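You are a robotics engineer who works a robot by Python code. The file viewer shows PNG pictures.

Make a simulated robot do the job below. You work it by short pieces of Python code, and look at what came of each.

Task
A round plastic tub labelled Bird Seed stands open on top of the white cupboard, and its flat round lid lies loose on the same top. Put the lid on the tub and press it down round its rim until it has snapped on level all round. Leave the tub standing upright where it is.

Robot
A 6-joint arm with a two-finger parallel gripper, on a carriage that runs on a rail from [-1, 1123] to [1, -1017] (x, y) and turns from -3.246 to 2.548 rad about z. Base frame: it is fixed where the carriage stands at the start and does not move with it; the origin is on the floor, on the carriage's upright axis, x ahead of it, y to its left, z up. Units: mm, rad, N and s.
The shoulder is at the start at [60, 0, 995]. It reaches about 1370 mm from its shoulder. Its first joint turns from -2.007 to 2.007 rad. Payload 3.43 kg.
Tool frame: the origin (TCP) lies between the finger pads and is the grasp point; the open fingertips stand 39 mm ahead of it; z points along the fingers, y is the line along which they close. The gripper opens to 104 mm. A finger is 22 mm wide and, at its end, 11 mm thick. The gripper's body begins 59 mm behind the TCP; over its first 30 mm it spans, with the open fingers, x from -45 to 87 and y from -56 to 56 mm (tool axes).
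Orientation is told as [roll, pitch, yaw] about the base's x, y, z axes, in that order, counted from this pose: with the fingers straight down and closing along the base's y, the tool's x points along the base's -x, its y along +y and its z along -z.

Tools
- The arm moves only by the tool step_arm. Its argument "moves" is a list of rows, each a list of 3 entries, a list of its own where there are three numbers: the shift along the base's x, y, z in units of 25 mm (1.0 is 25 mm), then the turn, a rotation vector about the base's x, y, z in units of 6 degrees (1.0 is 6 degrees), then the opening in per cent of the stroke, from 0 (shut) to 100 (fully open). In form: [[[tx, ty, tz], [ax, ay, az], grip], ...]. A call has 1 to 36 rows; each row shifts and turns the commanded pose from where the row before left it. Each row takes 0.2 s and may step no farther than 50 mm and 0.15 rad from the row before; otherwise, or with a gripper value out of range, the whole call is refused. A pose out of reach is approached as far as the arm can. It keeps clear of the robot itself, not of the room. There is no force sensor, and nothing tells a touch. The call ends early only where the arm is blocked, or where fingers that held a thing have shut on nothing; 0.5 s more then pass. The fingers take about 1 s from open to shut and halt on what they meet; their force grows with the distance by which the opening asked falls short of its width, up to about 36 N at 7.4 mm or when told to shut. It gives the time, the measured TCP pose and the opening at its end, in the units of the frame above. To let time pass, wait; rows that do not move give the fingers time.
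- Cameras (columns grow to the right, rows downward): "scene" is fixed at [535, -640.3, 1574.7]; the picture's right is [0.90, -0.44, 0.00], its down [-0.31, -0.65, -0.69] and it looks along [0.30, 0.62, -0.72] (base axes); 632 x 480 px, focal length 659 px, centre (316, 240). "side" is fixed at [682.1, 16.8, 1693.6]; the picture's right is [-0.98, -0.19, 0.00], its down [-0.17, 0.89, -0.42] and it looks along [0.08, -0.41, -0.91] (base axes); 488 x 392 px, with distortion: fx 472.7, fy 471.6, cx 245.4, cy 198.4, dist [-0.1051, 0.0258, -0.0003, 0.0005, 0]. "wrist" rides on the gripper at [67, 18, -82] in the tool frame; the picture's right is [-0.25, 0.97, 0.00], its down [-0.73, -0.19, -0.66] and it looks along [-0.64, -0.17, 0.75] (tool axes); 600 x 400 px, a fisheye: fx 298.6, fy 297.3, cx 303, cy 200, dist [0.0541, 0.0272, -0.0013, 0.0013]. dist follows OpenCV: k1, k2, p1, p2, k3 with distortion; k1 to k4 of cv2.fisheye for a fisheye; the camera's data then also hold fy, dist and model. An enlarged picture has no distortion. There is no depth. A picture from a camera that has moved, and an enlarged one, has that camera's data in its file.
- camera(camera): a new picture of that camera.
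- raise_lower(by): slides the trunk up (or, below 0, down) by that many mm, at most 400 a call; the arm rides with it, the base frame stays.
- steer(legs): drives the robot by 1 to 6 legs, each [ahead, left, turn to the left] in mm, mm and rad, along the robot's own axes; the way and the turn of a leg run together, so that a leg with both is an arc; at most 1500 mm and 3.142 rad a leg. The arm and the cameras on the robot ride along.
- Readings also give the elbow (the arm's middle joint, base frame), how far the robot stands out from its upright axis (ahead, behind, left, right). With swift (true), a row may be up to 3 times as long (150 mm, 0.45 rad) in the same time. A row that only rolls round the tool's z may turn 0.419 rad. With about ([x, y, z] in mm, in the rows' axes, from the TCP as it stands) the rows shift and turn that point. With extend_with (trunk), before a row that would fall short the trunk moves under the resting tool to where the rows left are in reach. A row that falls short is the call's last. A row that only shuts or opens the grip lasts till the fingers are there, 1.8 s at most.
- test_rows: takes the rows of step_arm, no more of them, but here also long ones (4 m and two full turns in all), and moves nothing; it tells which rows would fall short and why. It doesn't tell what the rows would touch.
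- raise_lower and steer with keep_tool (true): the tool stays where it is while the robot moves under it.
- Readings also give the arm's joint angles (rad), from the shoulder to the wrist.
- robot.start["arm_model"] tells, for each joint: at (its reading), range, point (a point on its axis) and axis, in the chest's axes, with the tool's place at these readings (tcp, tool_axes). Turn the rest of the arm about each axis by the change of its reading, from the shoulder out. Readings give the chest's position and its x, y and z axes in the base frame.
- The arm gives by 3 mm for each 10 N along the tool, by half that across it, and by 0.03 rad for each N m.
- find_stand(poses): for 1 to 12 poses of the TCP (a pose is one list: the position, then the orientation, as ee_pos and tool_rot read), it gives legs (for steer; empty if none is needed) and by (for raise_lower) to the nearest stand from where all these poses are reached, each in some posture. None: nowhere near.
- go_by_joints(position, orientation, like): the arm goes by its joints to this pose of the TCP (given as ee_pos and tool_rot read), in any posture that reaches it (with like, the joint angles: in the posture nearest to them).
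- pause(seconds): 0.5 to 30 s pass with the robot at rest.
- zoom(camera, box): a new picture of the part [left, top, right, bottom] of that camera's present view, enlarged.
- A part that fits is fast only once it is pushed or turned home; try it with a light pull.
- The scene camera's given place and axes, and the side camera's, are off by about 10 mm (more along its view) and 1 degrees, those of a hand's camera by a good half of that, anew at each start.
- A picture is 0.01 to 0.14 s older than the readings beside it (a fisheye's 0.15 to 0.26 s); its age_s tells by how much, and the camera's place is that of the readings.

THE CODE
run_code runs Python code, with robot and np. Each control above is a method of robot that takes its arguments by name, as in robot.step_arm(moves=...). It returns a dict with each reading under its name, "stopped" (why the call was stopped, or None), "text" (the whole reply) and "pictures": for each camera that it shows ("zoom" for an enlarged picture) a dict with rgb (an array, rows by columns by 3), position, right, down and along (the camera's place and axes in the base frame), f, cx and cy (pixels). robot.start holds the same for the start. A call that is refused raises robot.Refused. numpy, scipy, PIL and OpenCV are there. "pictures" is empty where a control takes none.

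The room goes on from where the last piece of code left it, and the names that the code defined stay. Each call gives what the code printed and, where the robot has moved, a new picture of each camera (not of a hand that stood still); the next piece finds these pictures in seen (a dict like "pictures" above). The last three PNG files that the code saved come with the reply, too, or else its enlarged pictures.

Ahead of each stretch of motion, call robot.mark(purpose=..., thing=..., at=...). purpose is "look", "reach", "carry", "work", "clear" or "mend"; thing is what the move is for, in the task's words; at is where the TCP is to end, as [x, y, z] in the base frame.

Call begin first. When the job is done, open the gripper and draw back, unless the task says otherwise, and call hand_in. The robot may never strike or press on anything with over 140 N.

Request:
begin()

```text
The code runs in /workdir/runs/start0.
t: 0.0
ee_pos: [949.9, -267.3, 1090.6]
tool_rot: [0.0, 0.0, 0.0]
grip_width: 104.2
joint angles: [0.29, 0.738, 0.0, 1.307, 0.0, 1.096, -0.29]
elbow: [539.4, -143.2, 1476.0]
trunk travel left (down, up): [-610.0, 380.0]
robot x, y, heading: [-1.7, 2.2, -0.002]
stands out: [1015.0, 247.0, 1353.0, 1247.0]
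chest position: [-0.4, 0.2, 994.4]
chest axes: [[1.0, 0.0, 0.0], [0.0, 1.0, 0.0], [0.0, 0.0, 1.0]]
at 0 s; pictures: scene, wrist, side
```

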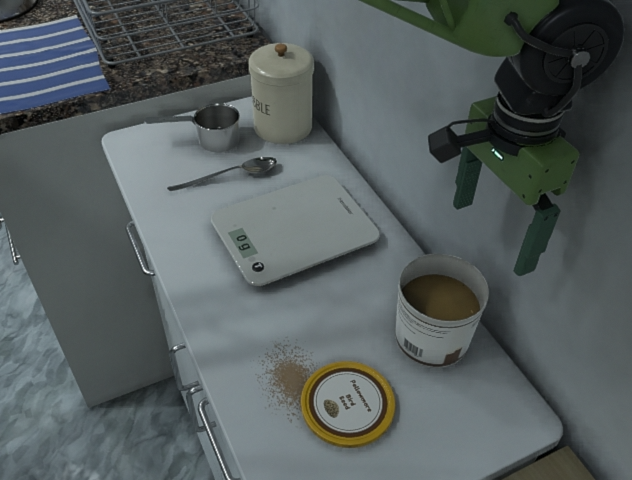

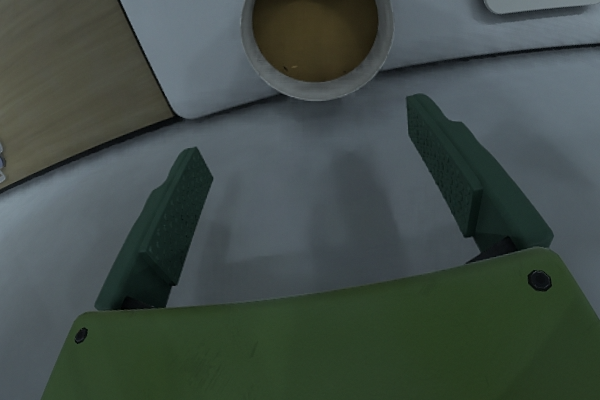

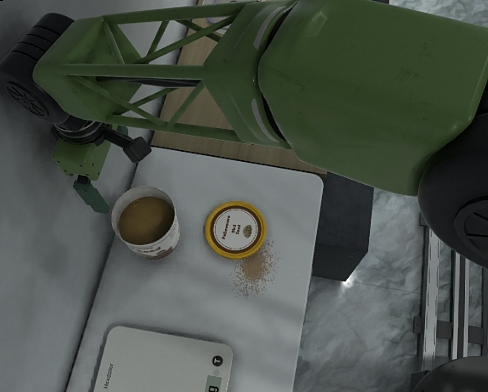

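```python
from PIL import Image
import cv2
print(robot.start.keys())
for k,p in robot.start['pictures'].items():
    print(k,{a:b for a,b in p.items() if a!='rgb'})
print(robot.start['arm_model'])
Z={}
for n,c,b in [('s_lid','scene',[290,345,410,455]),('s_tub','scene',[380,245,505,375]),('d_both','side',[100,170,280,280])]:
    r=robot.zoom(camera=c,box=b); p=r['pictures']['zoom']; Z[n]=p
    print(n,p['rgb'].shape,{a:b for a,b in p.items() if a!='rgb'})
    Image.fromarray(p['rgb']).save(n+'.png')
```

```text
dict_keys(['stopped', 'text', 't', 'ee_pos', 'tool_rot', 'grip_width', 'joint angles', 'elbow', 'trunk travel left (down, up)', 'robot x, y, heading', 'stands out', 'chest position', 'chest axes', 'pictures', 'arm_model'])
scene {'position': array([ 535. , -640.3, 1574.7]), 'right': array([ 0.9003, -0.4353,  0.    ]), 'down': array([-0.3139, -0.6491, -0.6929]), 'along': array([ 0.3016,  0.6238, -0.721 ]), 'f': 659.4, 'cx': 316.0, 'cy': 240.0, 'age_s': 0.071}
wrist {'position': array([ 882.9, -249.3, 1173.8]), 'right': array([2.522e-01, 9.677e-01, 2.000e-04]), 'down': array([ 0.7292, -0.1902,  0.6574]), 'along': array([ 0.6361, -0.1656, -0.7536]), 'f': 298.6, 'cx': 303.0, 'cy': 200.0, 'fy': 297.3, 'dist': array([ 0.0541,  0.0272, -0.0013,  0.0013]), 'model': 'fisheye', 'age_s': 0.212}
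side {'position': array([ 682.1,   16.8, 1693.6]), 'right': array([-0.9819, -0.1892,  0.    ]), 'down': array([-0.1718,  0.892 , -0.4182]), 'along': array([ 0.0791, -0.4106, -0.9084]), 'f': 472.7, 'cx': 245.4, 'cy': 198.4, 'fy': 471.6, 'dist': array([-0.1051,  0.0258, -0.0003,  0.0005,  0.    ]), 'model': 'radial', 'age_s': 0.116}
{'at': [0.2899, 0.73793, 0.0, 1.30812, 0.0, 1.09554, -0.2899], 'range': [[-1.95477, 1.95477], [-0.31416, 2.70526], [0.0, 0.0], [0.03491, 2.56563], [-2.86234, 2.86234], [-2.00713, 2.00713], [-3.00197, 3.00197]], 'point': [[60.0, 0.0, -100.0], [60.0, 0.0, 0.0], [193.4, -39.8, 153.2], [537.7, -142.5, 479.3], [683.5, -186.0, 453.3], [950.0, -265.5, 310.2], [950.0, -265.5, 240.2]], 'axis': [[0.0, 0.0, -1.0], [0.2858, 0.9583, 0.0], [0.0, 0.0, 0.0], [0.2858, 0.9583, 0.0], [0.8521, -0.2542, -0.4575], [0.2858, 0.9583, 0.0], [0.0001, -0.0001, -1.0]], 'slides': [False, False, False, False, False, False, False], 'tcp': [950.0, -265.5, 95.7], 'tool_axes': [[-1.0, -0.0001, -0.0001], [-0.0001, 1.0, -0.0001], [0.0001, -0.0001, -1.0]]}
s_lid (480, 632, 3) {'position': array([ 535. , -640.3, 1574.7]), 'right': array([ 0.9003, -0.4353,  0.    ]), 'down': array([-0.3139, -0.6491, -0.6929]), 'along': array([ 0.3016,  0.6238, -0.721 ]), 'f': 2877.4, 'cx': 167.6, 'cy': -458.2, 'age_s': 0.071}
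s_tub (480, 632, 3) {'position': array([ 535. , -640.3, 1574.7]), 'right': array([ 0.9003, -0.4353,  0.    ]), 'down': array([-0.3139, -0.6491, -0.6929]), 'along': array([ 0.3016,  0.6238, -0.721 ]), 'f': 2434.7, 'cx': -151.1, 'cy': -18.5, 'age_s': 0.071}
d_both (392, 488, 3) {'position': array([ 682.1,   16.8, 1693.6]), 'right': array([-0.9819, -0.1892,  0.    ]), 'down': array([-0.1718,  0.892 , -0.4182]), 'along': array([ 0.0791, -0.4106, -0.9084]), 'f': 1266.4, 'cx': 394.9, 'cy': 123.2, 'age_s': 0.116}
at 0 s; pictures: s_lid.png, s_tub.png, d_both.png
```

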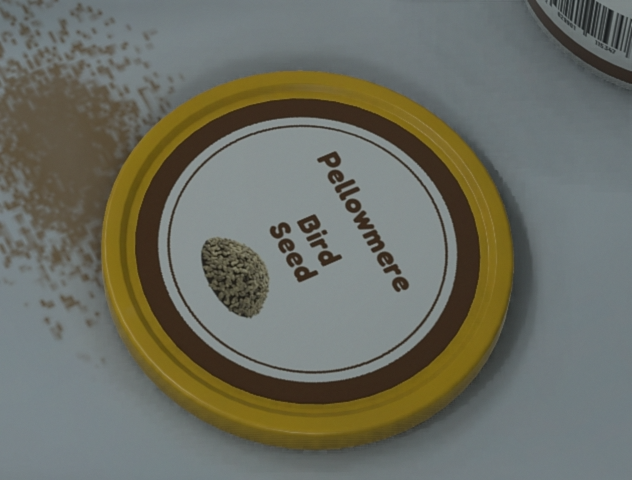

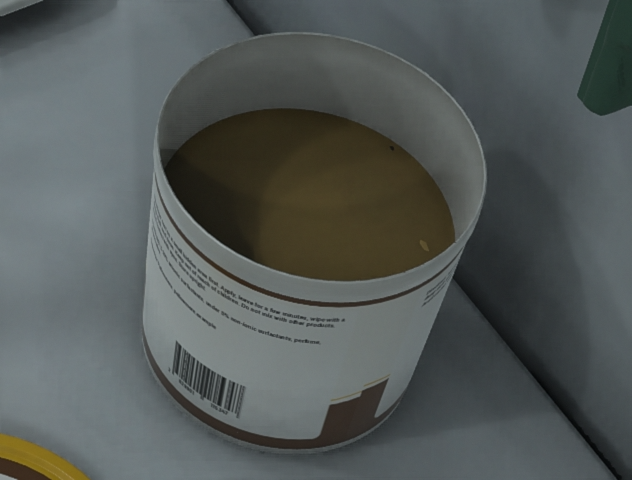

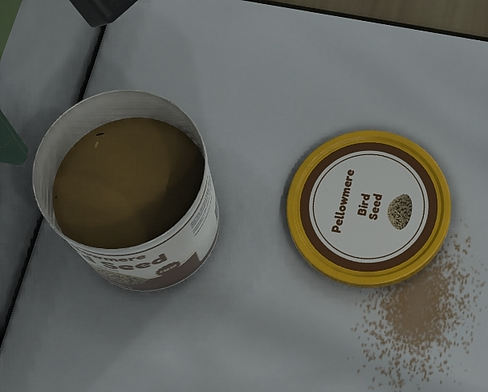

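```python
from scipy.optimize import least_squares
from scipy.spatial.transform import Rotation as Rot
def ray(p,uv):
    uv=np.atleast_2d(np.array(uv,float))
    K=np.array([[p['f'],0,p['cx']],[0,p.get('fy',p['f']),p['cy']],[0,0,1]])
    if p.get('model')=='fisheye':
        n=cv2.fisheye.undistortPoints(uv[:,None,:],K,np.array(p['dist'],float))[:,0]
    elif p.get('model')=='radial':
        n=cv2.undistortPoints(uv[:,None,:],K,np.array(p['dist'],float))[:,0]
    else:
        n=(uv-[p['cx'],p['cy']])/p['f']
    d=n[:,:1]*p['right']+n[:,1:]*p['down']+p['along']
    return d/np.linalg.norm(d,axis=1,keepdims=True)
def proj(p,X):
    X=np.atleast_2d(np.array(X,float))-p['position']
    c=np.stack([X@p['right'],X@p['down'],X@p['along']],1)
    K=np.array([[p['f'],0,p['cx']],[0,p.get('fy',p['f']),p['cy']],[0,0,1]])
    if p.get('model')=='fisheye':
        return cv2.fisheye.projectPoints(c[:,None,:],np.zeros(3),np.zeros(3),K,np.array(p['dist'],float))[0][:,0]
    if p.get('model')=='radial':
        return cv2.projectPoints(c[:,None,:],np.zeros(3),np.zeros(3),K,np.array(p['dist'],float))[0][:,0]
    return c[:,:2]/c[:,2:]*p['f']+[p['cx'],p['cy']]
def onz(p,uv,z):
    d=ray(p,uv); t=(z-p['position'][2])/d[:,2]
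    return p['position']+d*t[:,None]
def tri(obs):
    A=np.zeros((3,3));b=np.zeros(3)
    for p,uv in obs:
        d=ray(p,uv)[0];M=np.eye(3)-np.outer(d,d);A+=M;b+=M@p['position']
    X=np.linalg.solve(A,b)
    return X,[np.linalg.norm(np.cross(X-p['position'],ray(p,uv)[0])) for p,uv in obs]
np.set_printoptions(precision=1,suppress=True)
print('seed pic',tri([(Z['s_lid'],(236,277)),(Z['d_both'],(400,212))]))
print('lid c',tri([(Z['s_lid'],(307,248)),(Z['d_both'],(369,206))]))
print('seed dark',tri([(Z['s_tub'],(392,148)),(Z['d_both'],(96,145))]))
print('seed light',tri([(Z['s_tub'],(424,245)),(Z['d_both'],(100,133))]))
print('rim c',tri([(Z['s_tub'],(320,157)),(Z['d_both'],(120,171))]))
for n,c,b in [('d_lid','side',[195,190,277,270]),('d_tub','side',[100,178,190,268]),('w_tub','wrist',[220,0,420,130])]:
    r=robot.zoom(camera=c,box=b); p=r['pictures']['zoom']; Z[n]=p
    print(n,p['rgb'].shape,{a:b for a,b in p.items() if a!='rgb'})
    Image.fromarray(p['rgb']).save(n+'.png')
```

```text
seed pic (array([ 732. , -288.8,  867.7]), [np.float64(5.8320188797778005), np.float64(5.832018879777793)])
lid c (array([ 753.9, -289.1,  867.3]), [np.float64(5.973622137397355), np.float64(5.973622137397434)])
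seed dark (array([ 921. , -259.2,  967.4]), [np.float64(5.209495360661607), np.float64(5.209495360661419)])
seed light (array([ 928.9, -278.9,  936.2]), [np.float64(7.665966278470204), np.float64(7.665966278470282)])
rim c (array([ 902.9, -247.5,  960.1]), [np.float64(5.944473870621729), np.float64(5.9444738706218105)])
d_lid (392, 488, 3) {'position': array([ 682.1,   16.8, 1693.6]), 'right': array([-1. , -0.2,  0. ]), 'down': array([-0.2,  0.9, -0.4]), 'along': array([ 0.1, -0.4, -0.9]), 'f': 2301.2, 'cx': 290.0, 'cy': 41.0, 'age_s': 0.116}
d_tub (392, 488, 3) {'position': array([ 682.1,   16.8, 1693.6]), 'right': array([-1. , -0.2,  0. ]), 'down': array([-0.2,  0.9, -0.4]), 'along': array([ 0.1, -0.4, -0.9]), 'f': 2028.1, 'cx': 678.8, 'cy': 88.5, 'age_s': 0.116}
w_tub (600, 600, 3) {'position': array([ 882.9, -249.3, 1173.8]), 'right': array([0.3, 1. , 0. ]), 'down': array([ 0.7, -0.2,  0.7]), 'along': array([ 0.6, -0.2, -0.8]), 'f': 757.0, 'cx': 245.4, 'cy': 694.7, 'age_s': 0.212}
at 0 s; pictures: d_lid.png, d_tub.png, w_tub.png
```

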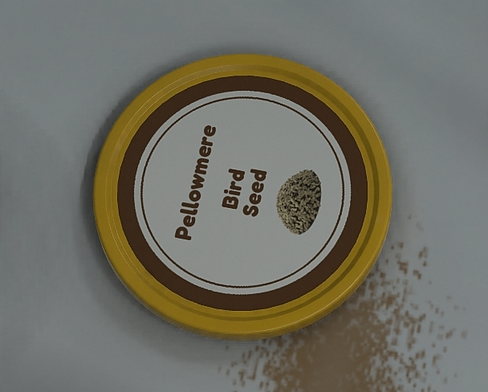

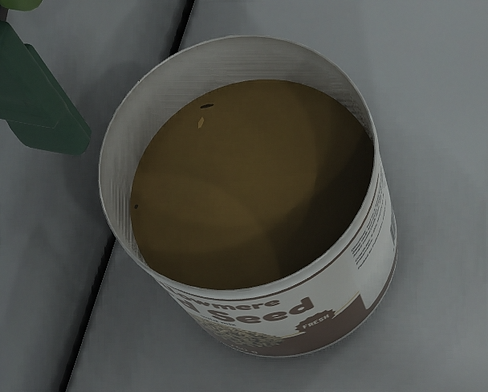

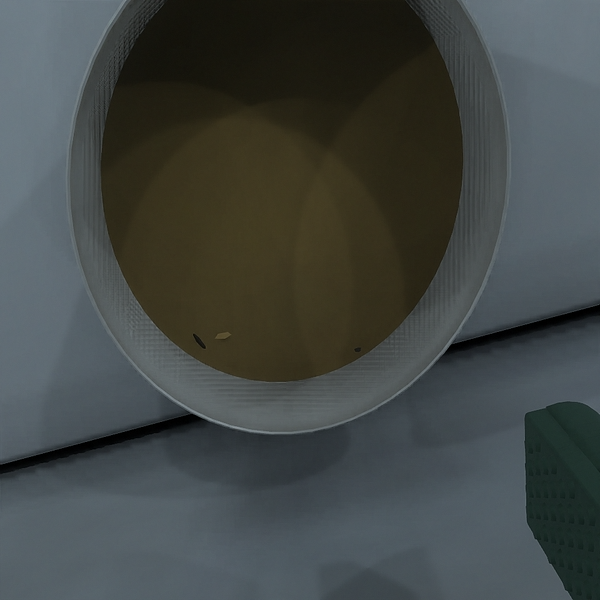

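```python
def zoom(n,c,b,scale=1,gain=1.0):
    p=robot.zoom(camera=c,box=b)['pictures']['zoom']; Z[n]=p
    im=np.clip(p['rgb'].astype(float)*gain,0,255).astype(np.uint8)
    if scale!=1: im=cv2.resize(im,None,fx=scale,fy=scale,interpolation=cv2.INTER_CUBIC)
    Image.fromarray(im).save(n+'.png'); return p
zoom('s_lid2','scene',[296,356,402,452],2,1.6)
zoom('s_fing','scene',[435,140,575,285],2,2.2)
zoom('d_fing','side',[50,110,160,220],2,2.2)
```

```text
at 0 s; pictures: s_lid2.png, s_fing.png, d_fing.png
```

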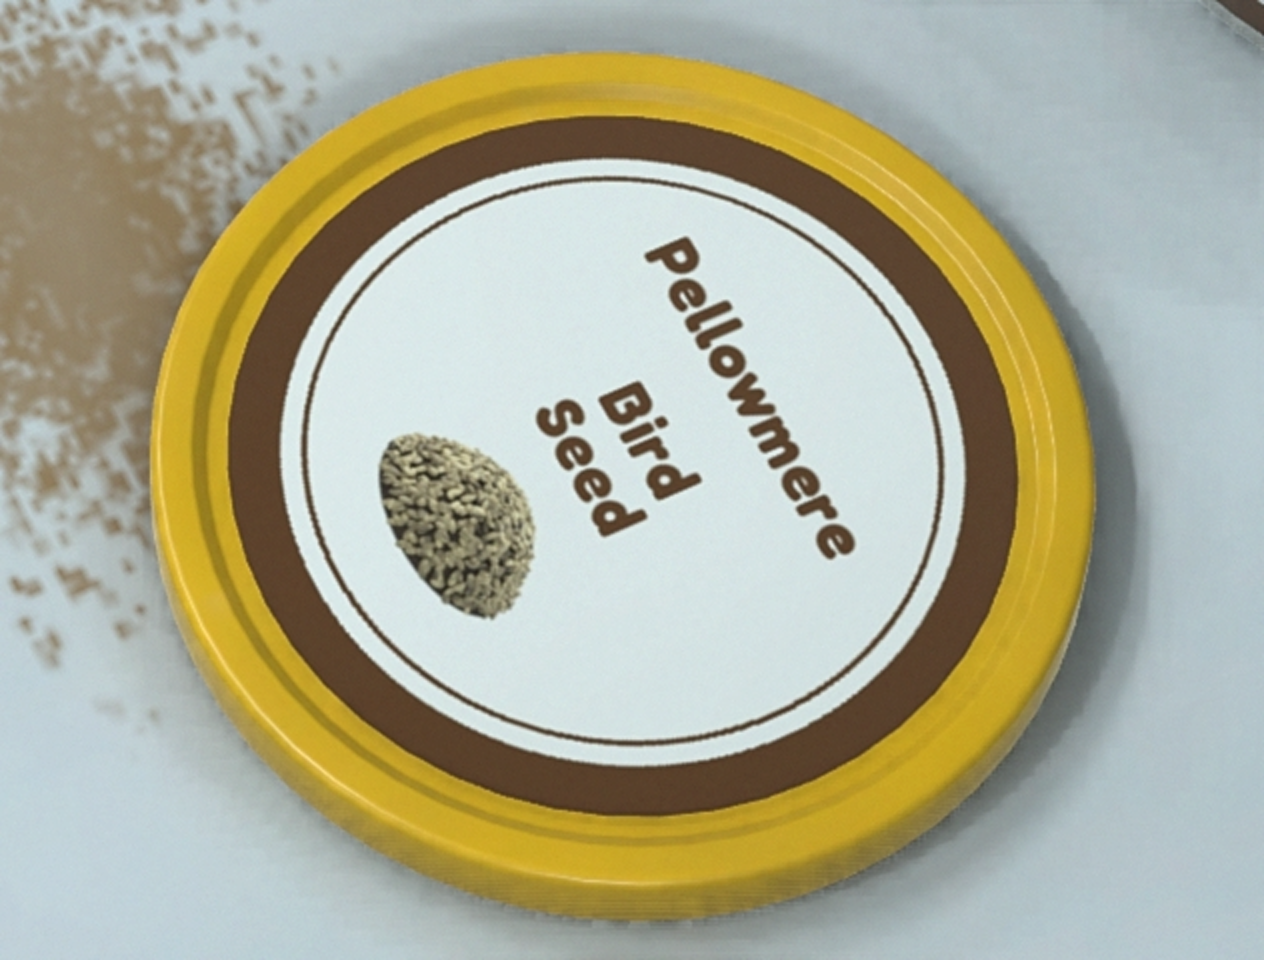

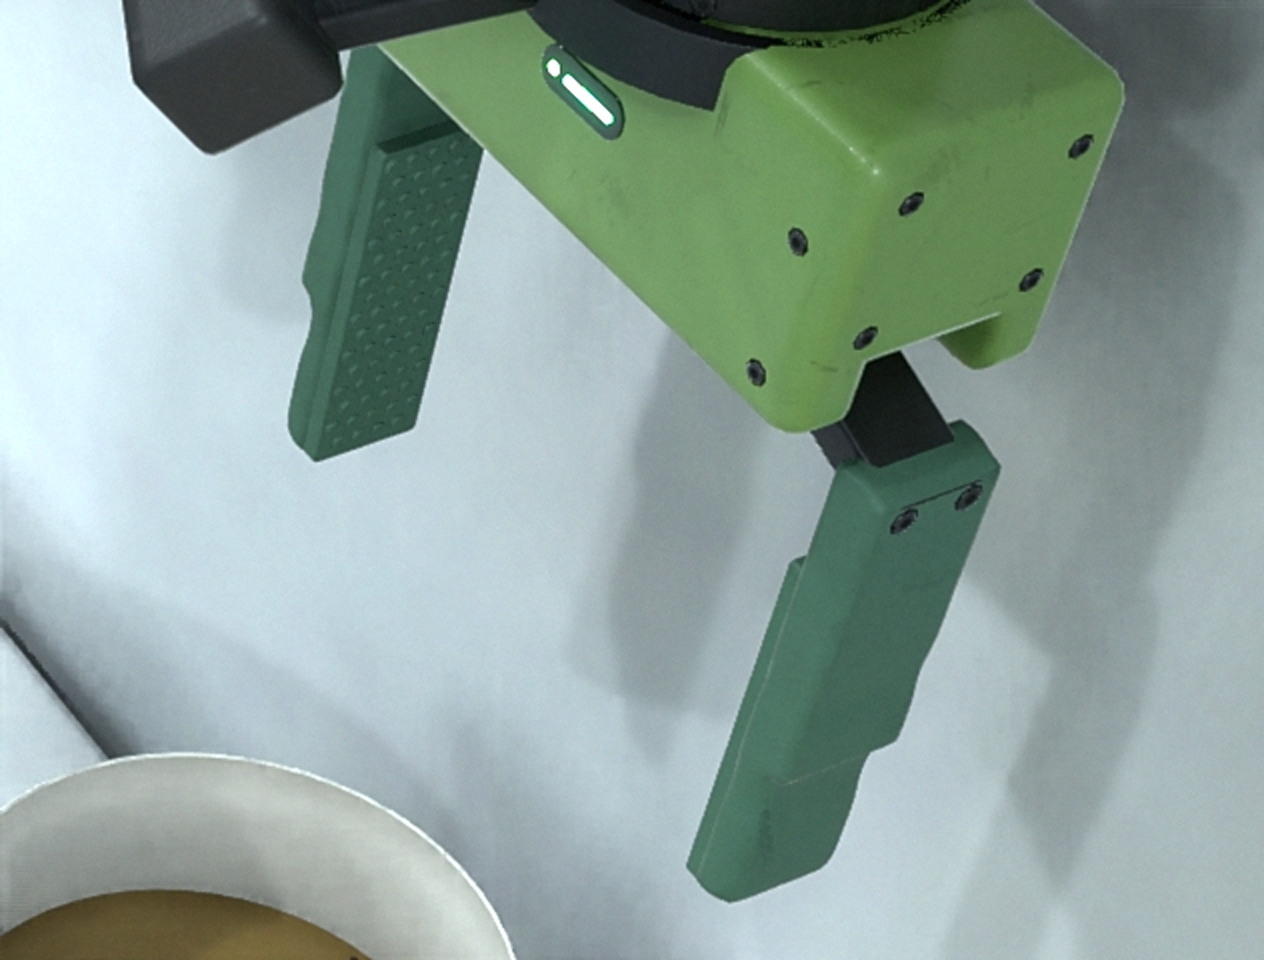

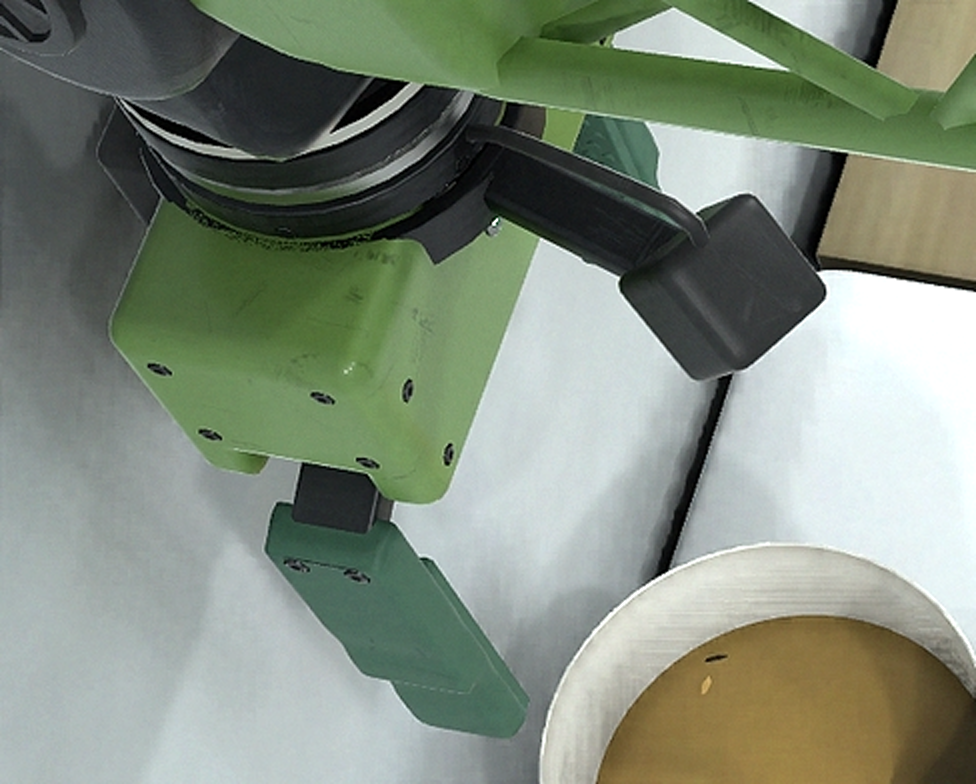

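```python
zoom('s_scale','scene',[205,165,385,295],2,1.5)
zoom('d_scale','side',[90,290,240,392],2,1.5)
zoom('w_f','wrist',[150,40,450,260],2,2.2)
```

```text
at 0 s; pictures: s_scale.png, d_scale.png, w_f.png
```

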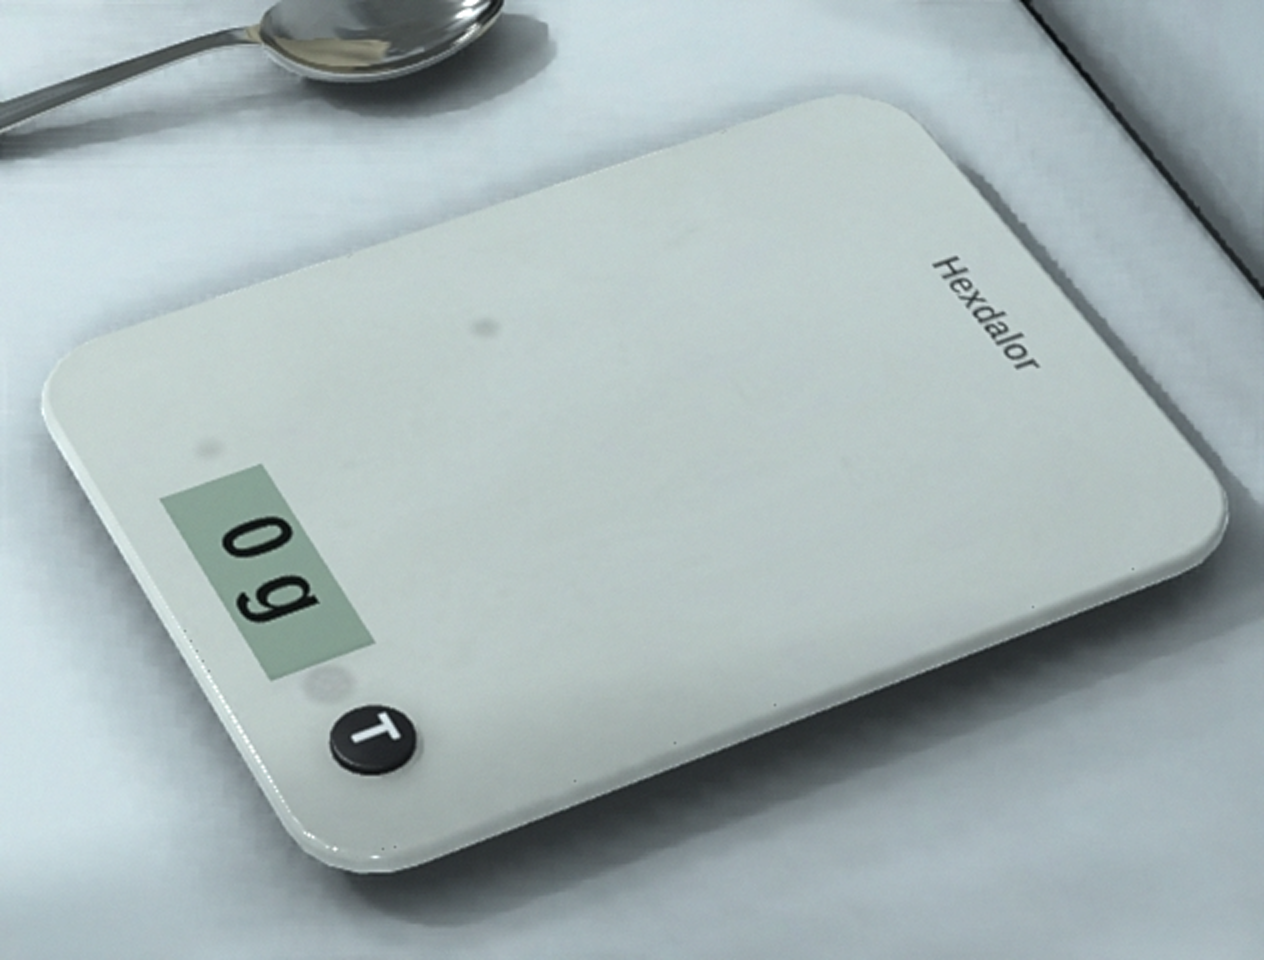

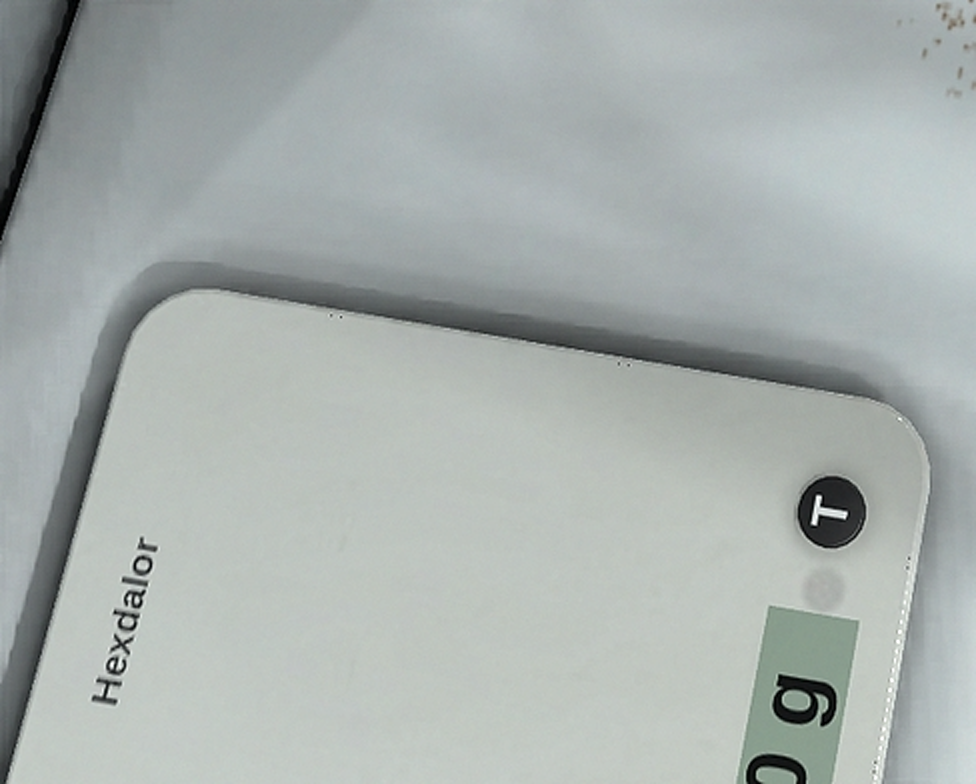

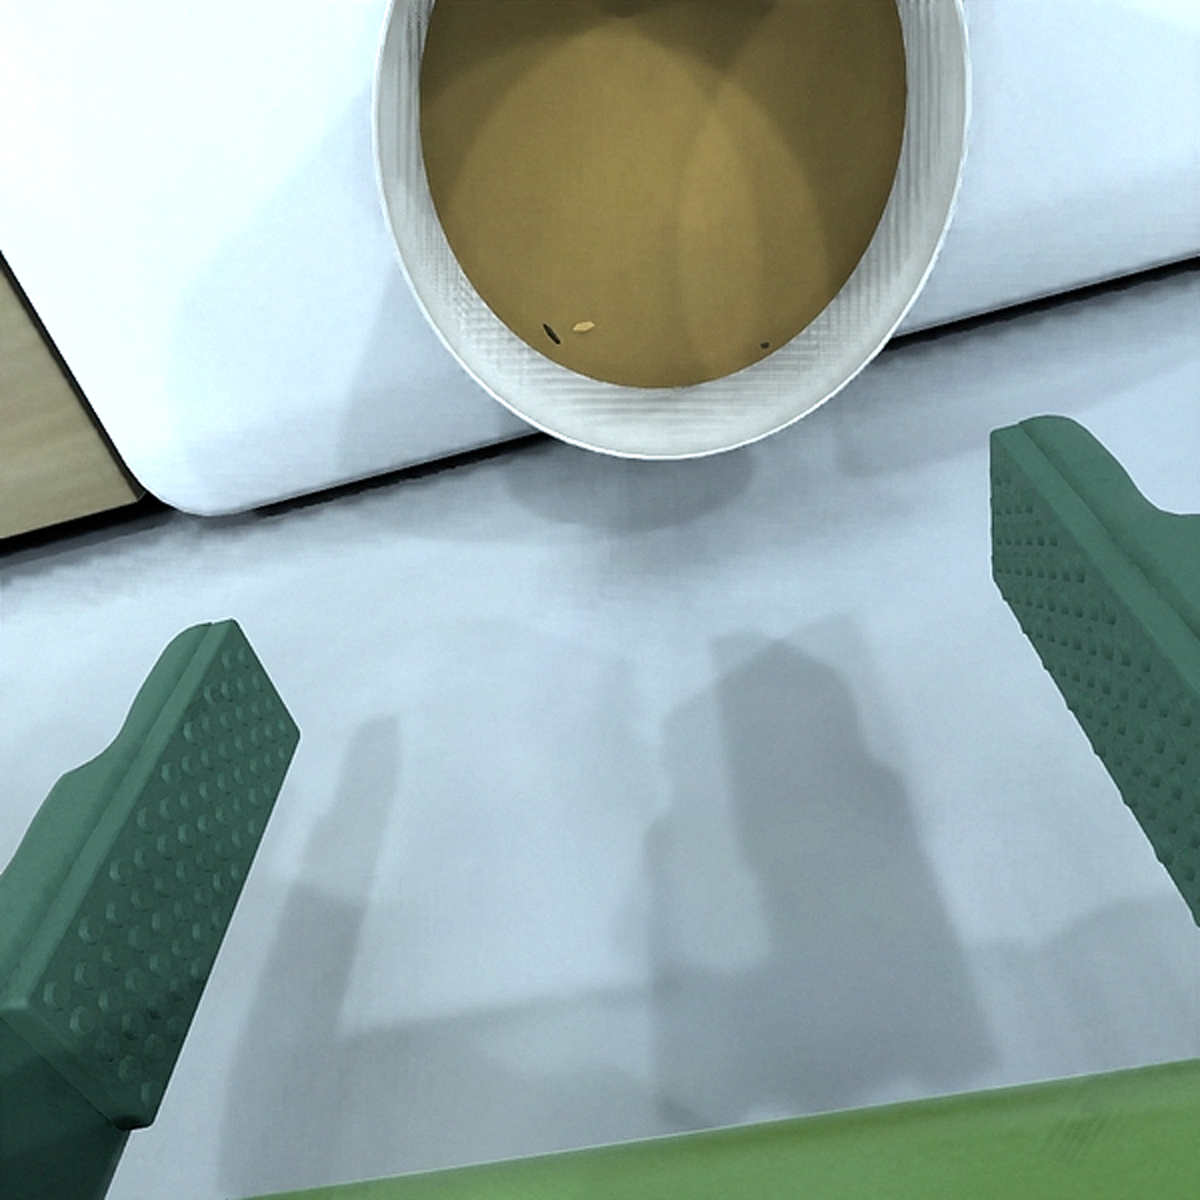

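```python
zoom('s_all','scene',[0,0,632,480],2,1.5)
zoom('d_all','side',[60,90,440,392],2,1.5)
zoom('s_tub2','scene',[385,248,500,372],2,1.7)
```

```text
at 0 s; pictures: s_all.png, d_all.png, s_tub2.png
```

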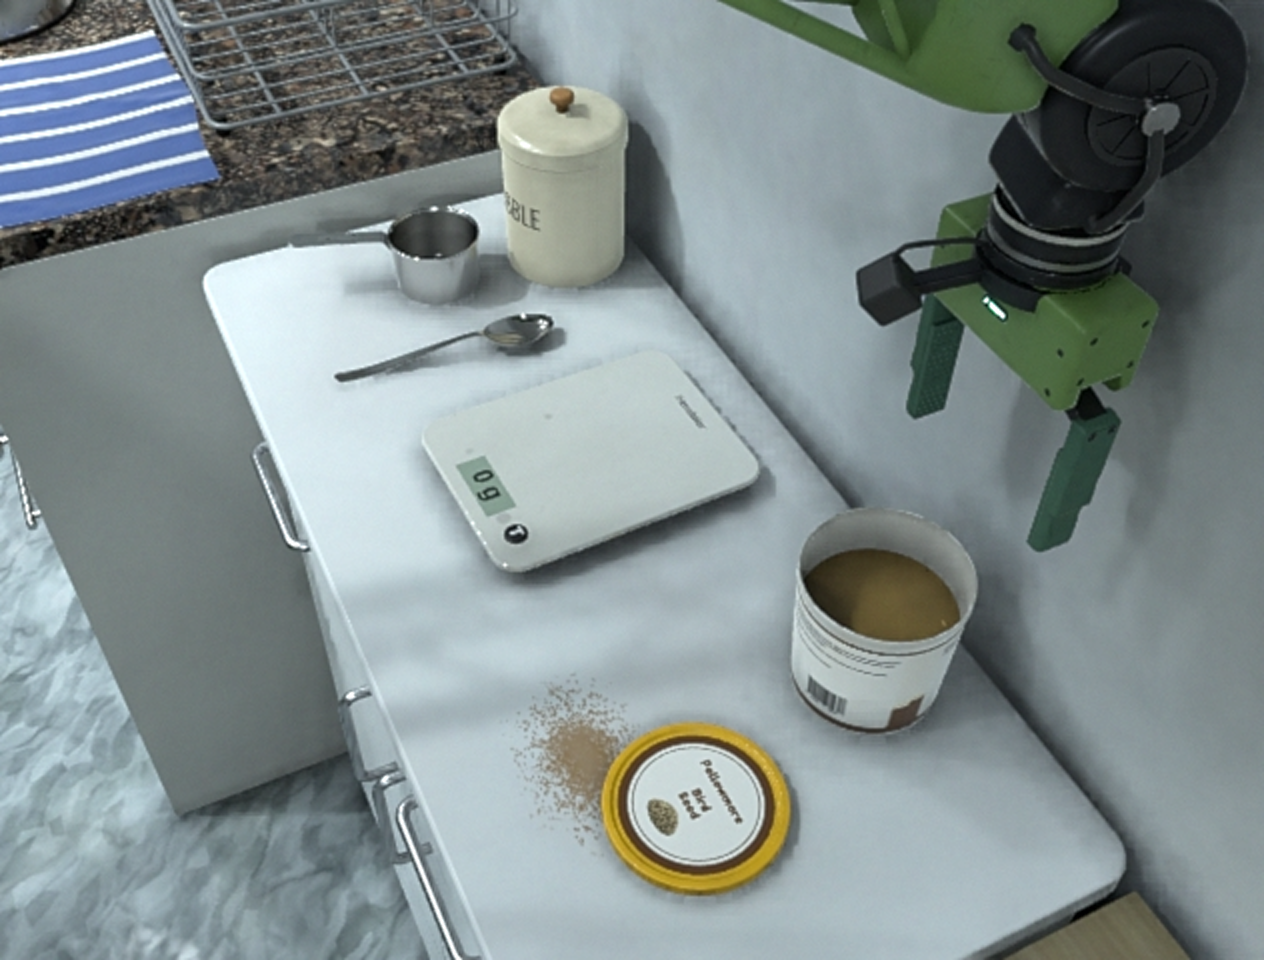

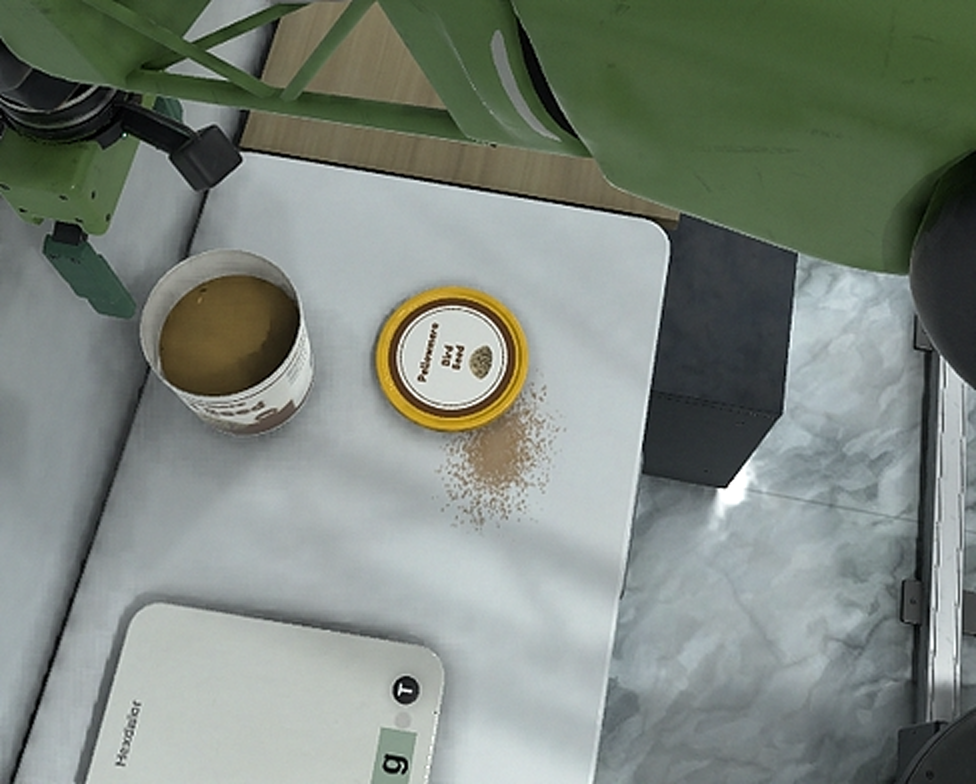

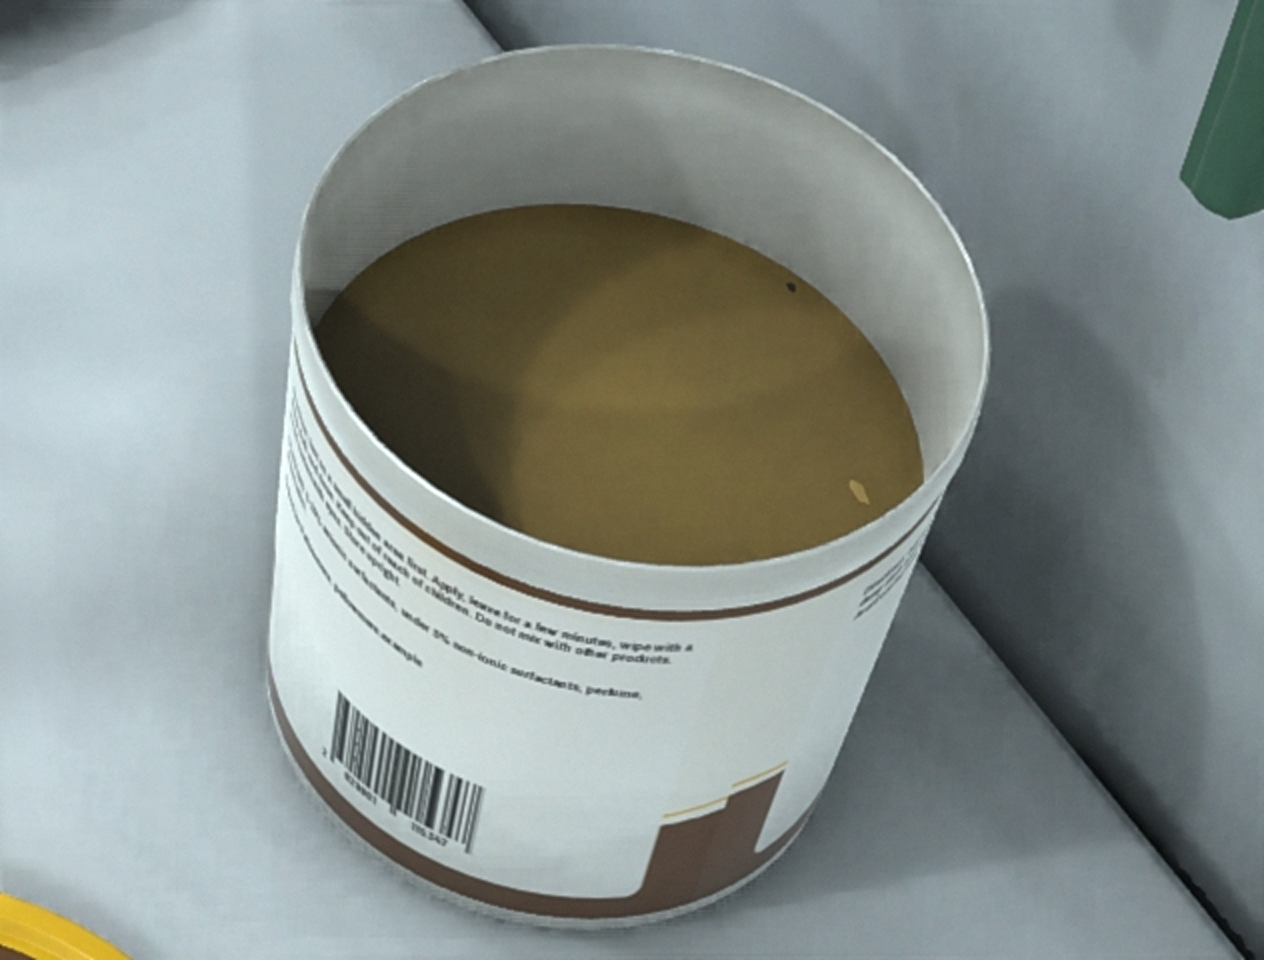

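```python
from scipy.ndimage import map_coordinates, gaussian_filter
R0=np.diag([-1.,1,-1])
def toolR(rpy): return Rot.from_euler('xyz',rpy).as_matrix()@R0
def ell_edge(p,pts,chan,sign,rng=5,n=90,ridge=False):
    (cx,cy),(a,b),ang=cv2.fitEllipse(np.array(pts,np.float32))
    img=gaussian_filter(p['rgb'].astype(float)@np.array(chan,float),0.8)
    t=np.linspace(0,2*np.pi,n,endpoint=False);c,s=np.cos(np.radians(ang)),np.sin(np.radians(ang))
    M=np.array([[c,-s],[s,c]])
    P=(M@np.array([a/2*np.cos(t),b/2*np.sin(t)])).T+[cx,cy]
    N=(M@np.array([b*np.cos(t),a*np.sin(t)])).T;N/=np.linalg.norm(N,axis=1,keepdims=True)
    out=[];d=np.arange(-rng,rng+.01,.1);H,W=img.shape
    for q,nn in zip(P,N):
        if not(rng+1<q[0]<W-rng-1 and rng+1<q[1]<H-rng-1): continue
        L=q+d[:,None]*nn;v=map_coordinates(img,[L[:,1]-.5,L[:,0]-.5],order=3)
        g=sign*np.gradient(v) if not ridge else -np.gradient(np.gradient(v))
        out.append(L[np.argmax(g)])
    return np.array(out)
def show(n,p,ptsl,scale=2,gain=1.6):
    im=cv2.resize(np.clip(p['rgb']*float(gain),0,255).astype(np.uint8),None,fx=scale,fy=scale,interpolation=cv2.INTER_CUBIC)
    cols=[(255,0,0),(0,255,0),(0,0,255),(255,0,255),(0,255,255)]
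    for i,pts in enumerate(ptsl):
        for q in pts:
            if np.all(np.abs(q)<5000): cv2.circle(im,(int(q[0]*scale),int(q[1]*scale)),1,cols[i%5],-1)
    Image.fromarray(im).save(n+'.png')
h=lambda l:np.array(l,float)/2
E={}
E['rim_s']=('s_tub2',ell_edge(Z['s_tub2'],h([(600,45),(800,93),(950,223),(988,345),(940,475),(800,552),(680,567),(500,524),(380,443),(300,285),(330,165),(440,77)]),[1,1,1],1,2.5,ridge=True))
E['rim_d']=('d_tub',ell_edge(Z['d_tub'],[(250,36),(330,60),(378,140),(350,235),(300,274),(220,291),(150,268),(100,185),(125,100),(180,52)],[1,1,1],1,3,ridge=True))
E['rim_w']=('w_tub',ell_edge(Z['w_tub'],[(68,180),(85,75),(122,3),(90,300),(160,390),(270,433),(400,395),(480,295),(509,160),(490,55),(462,3)],[1,1,1],1,4,ridge=True))
E['lab_s']=('s_lid2',ell_edge(Z['s_lid2'],h([(610,116),(228,450),(1018,480),(640,816),(330,230),(900,220),(900,730),(340,700)]),[1,1,-1],1,8))
E['lab_d']=('d_lid',ell_edge(Z['d_lid'],[(245,75),(118,195),(366,190),(240,311),(155,110),(330,108),(328,277),(152,277)],[1,1,-1],1,6))
show('a',Z['s_tub2'],[E['rim_s'][1]]);show('b',Z['d_tub'],[E['rim_d'][1]]);show('c',Z['w_tub'],[E['rim_w'][1]])
for k,(n,pts) in E.items(): print(k,cv2.fitEllipse(pts.astype(np.float32)))
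```

```text
rim_s ((320.9866027832031, 153.5386962890625), (254.78082275390625, 349.40594482421875), 103.98709106445312)
rim_d ((238.86048889160156, 163.44320678710938), (250.38494873046875, 284.23486328125), 69.2947006225586)
rim_w ((288.5243835449219, 169.92449951171875), (439.35028076171875, 527.263427734375), 5.831340789794922)
lab_s ((311.4254150390625, 233.11106872558594), (348.9469909667969, 396.4349670410156), 99.70865631103516)
lab_d ((242.52452087402344, 193.2959442138672), (235.18434143066406, 250.7109375), 84.48229217529297)
at 0 s; pictures: a.png, b.png, c.png
```

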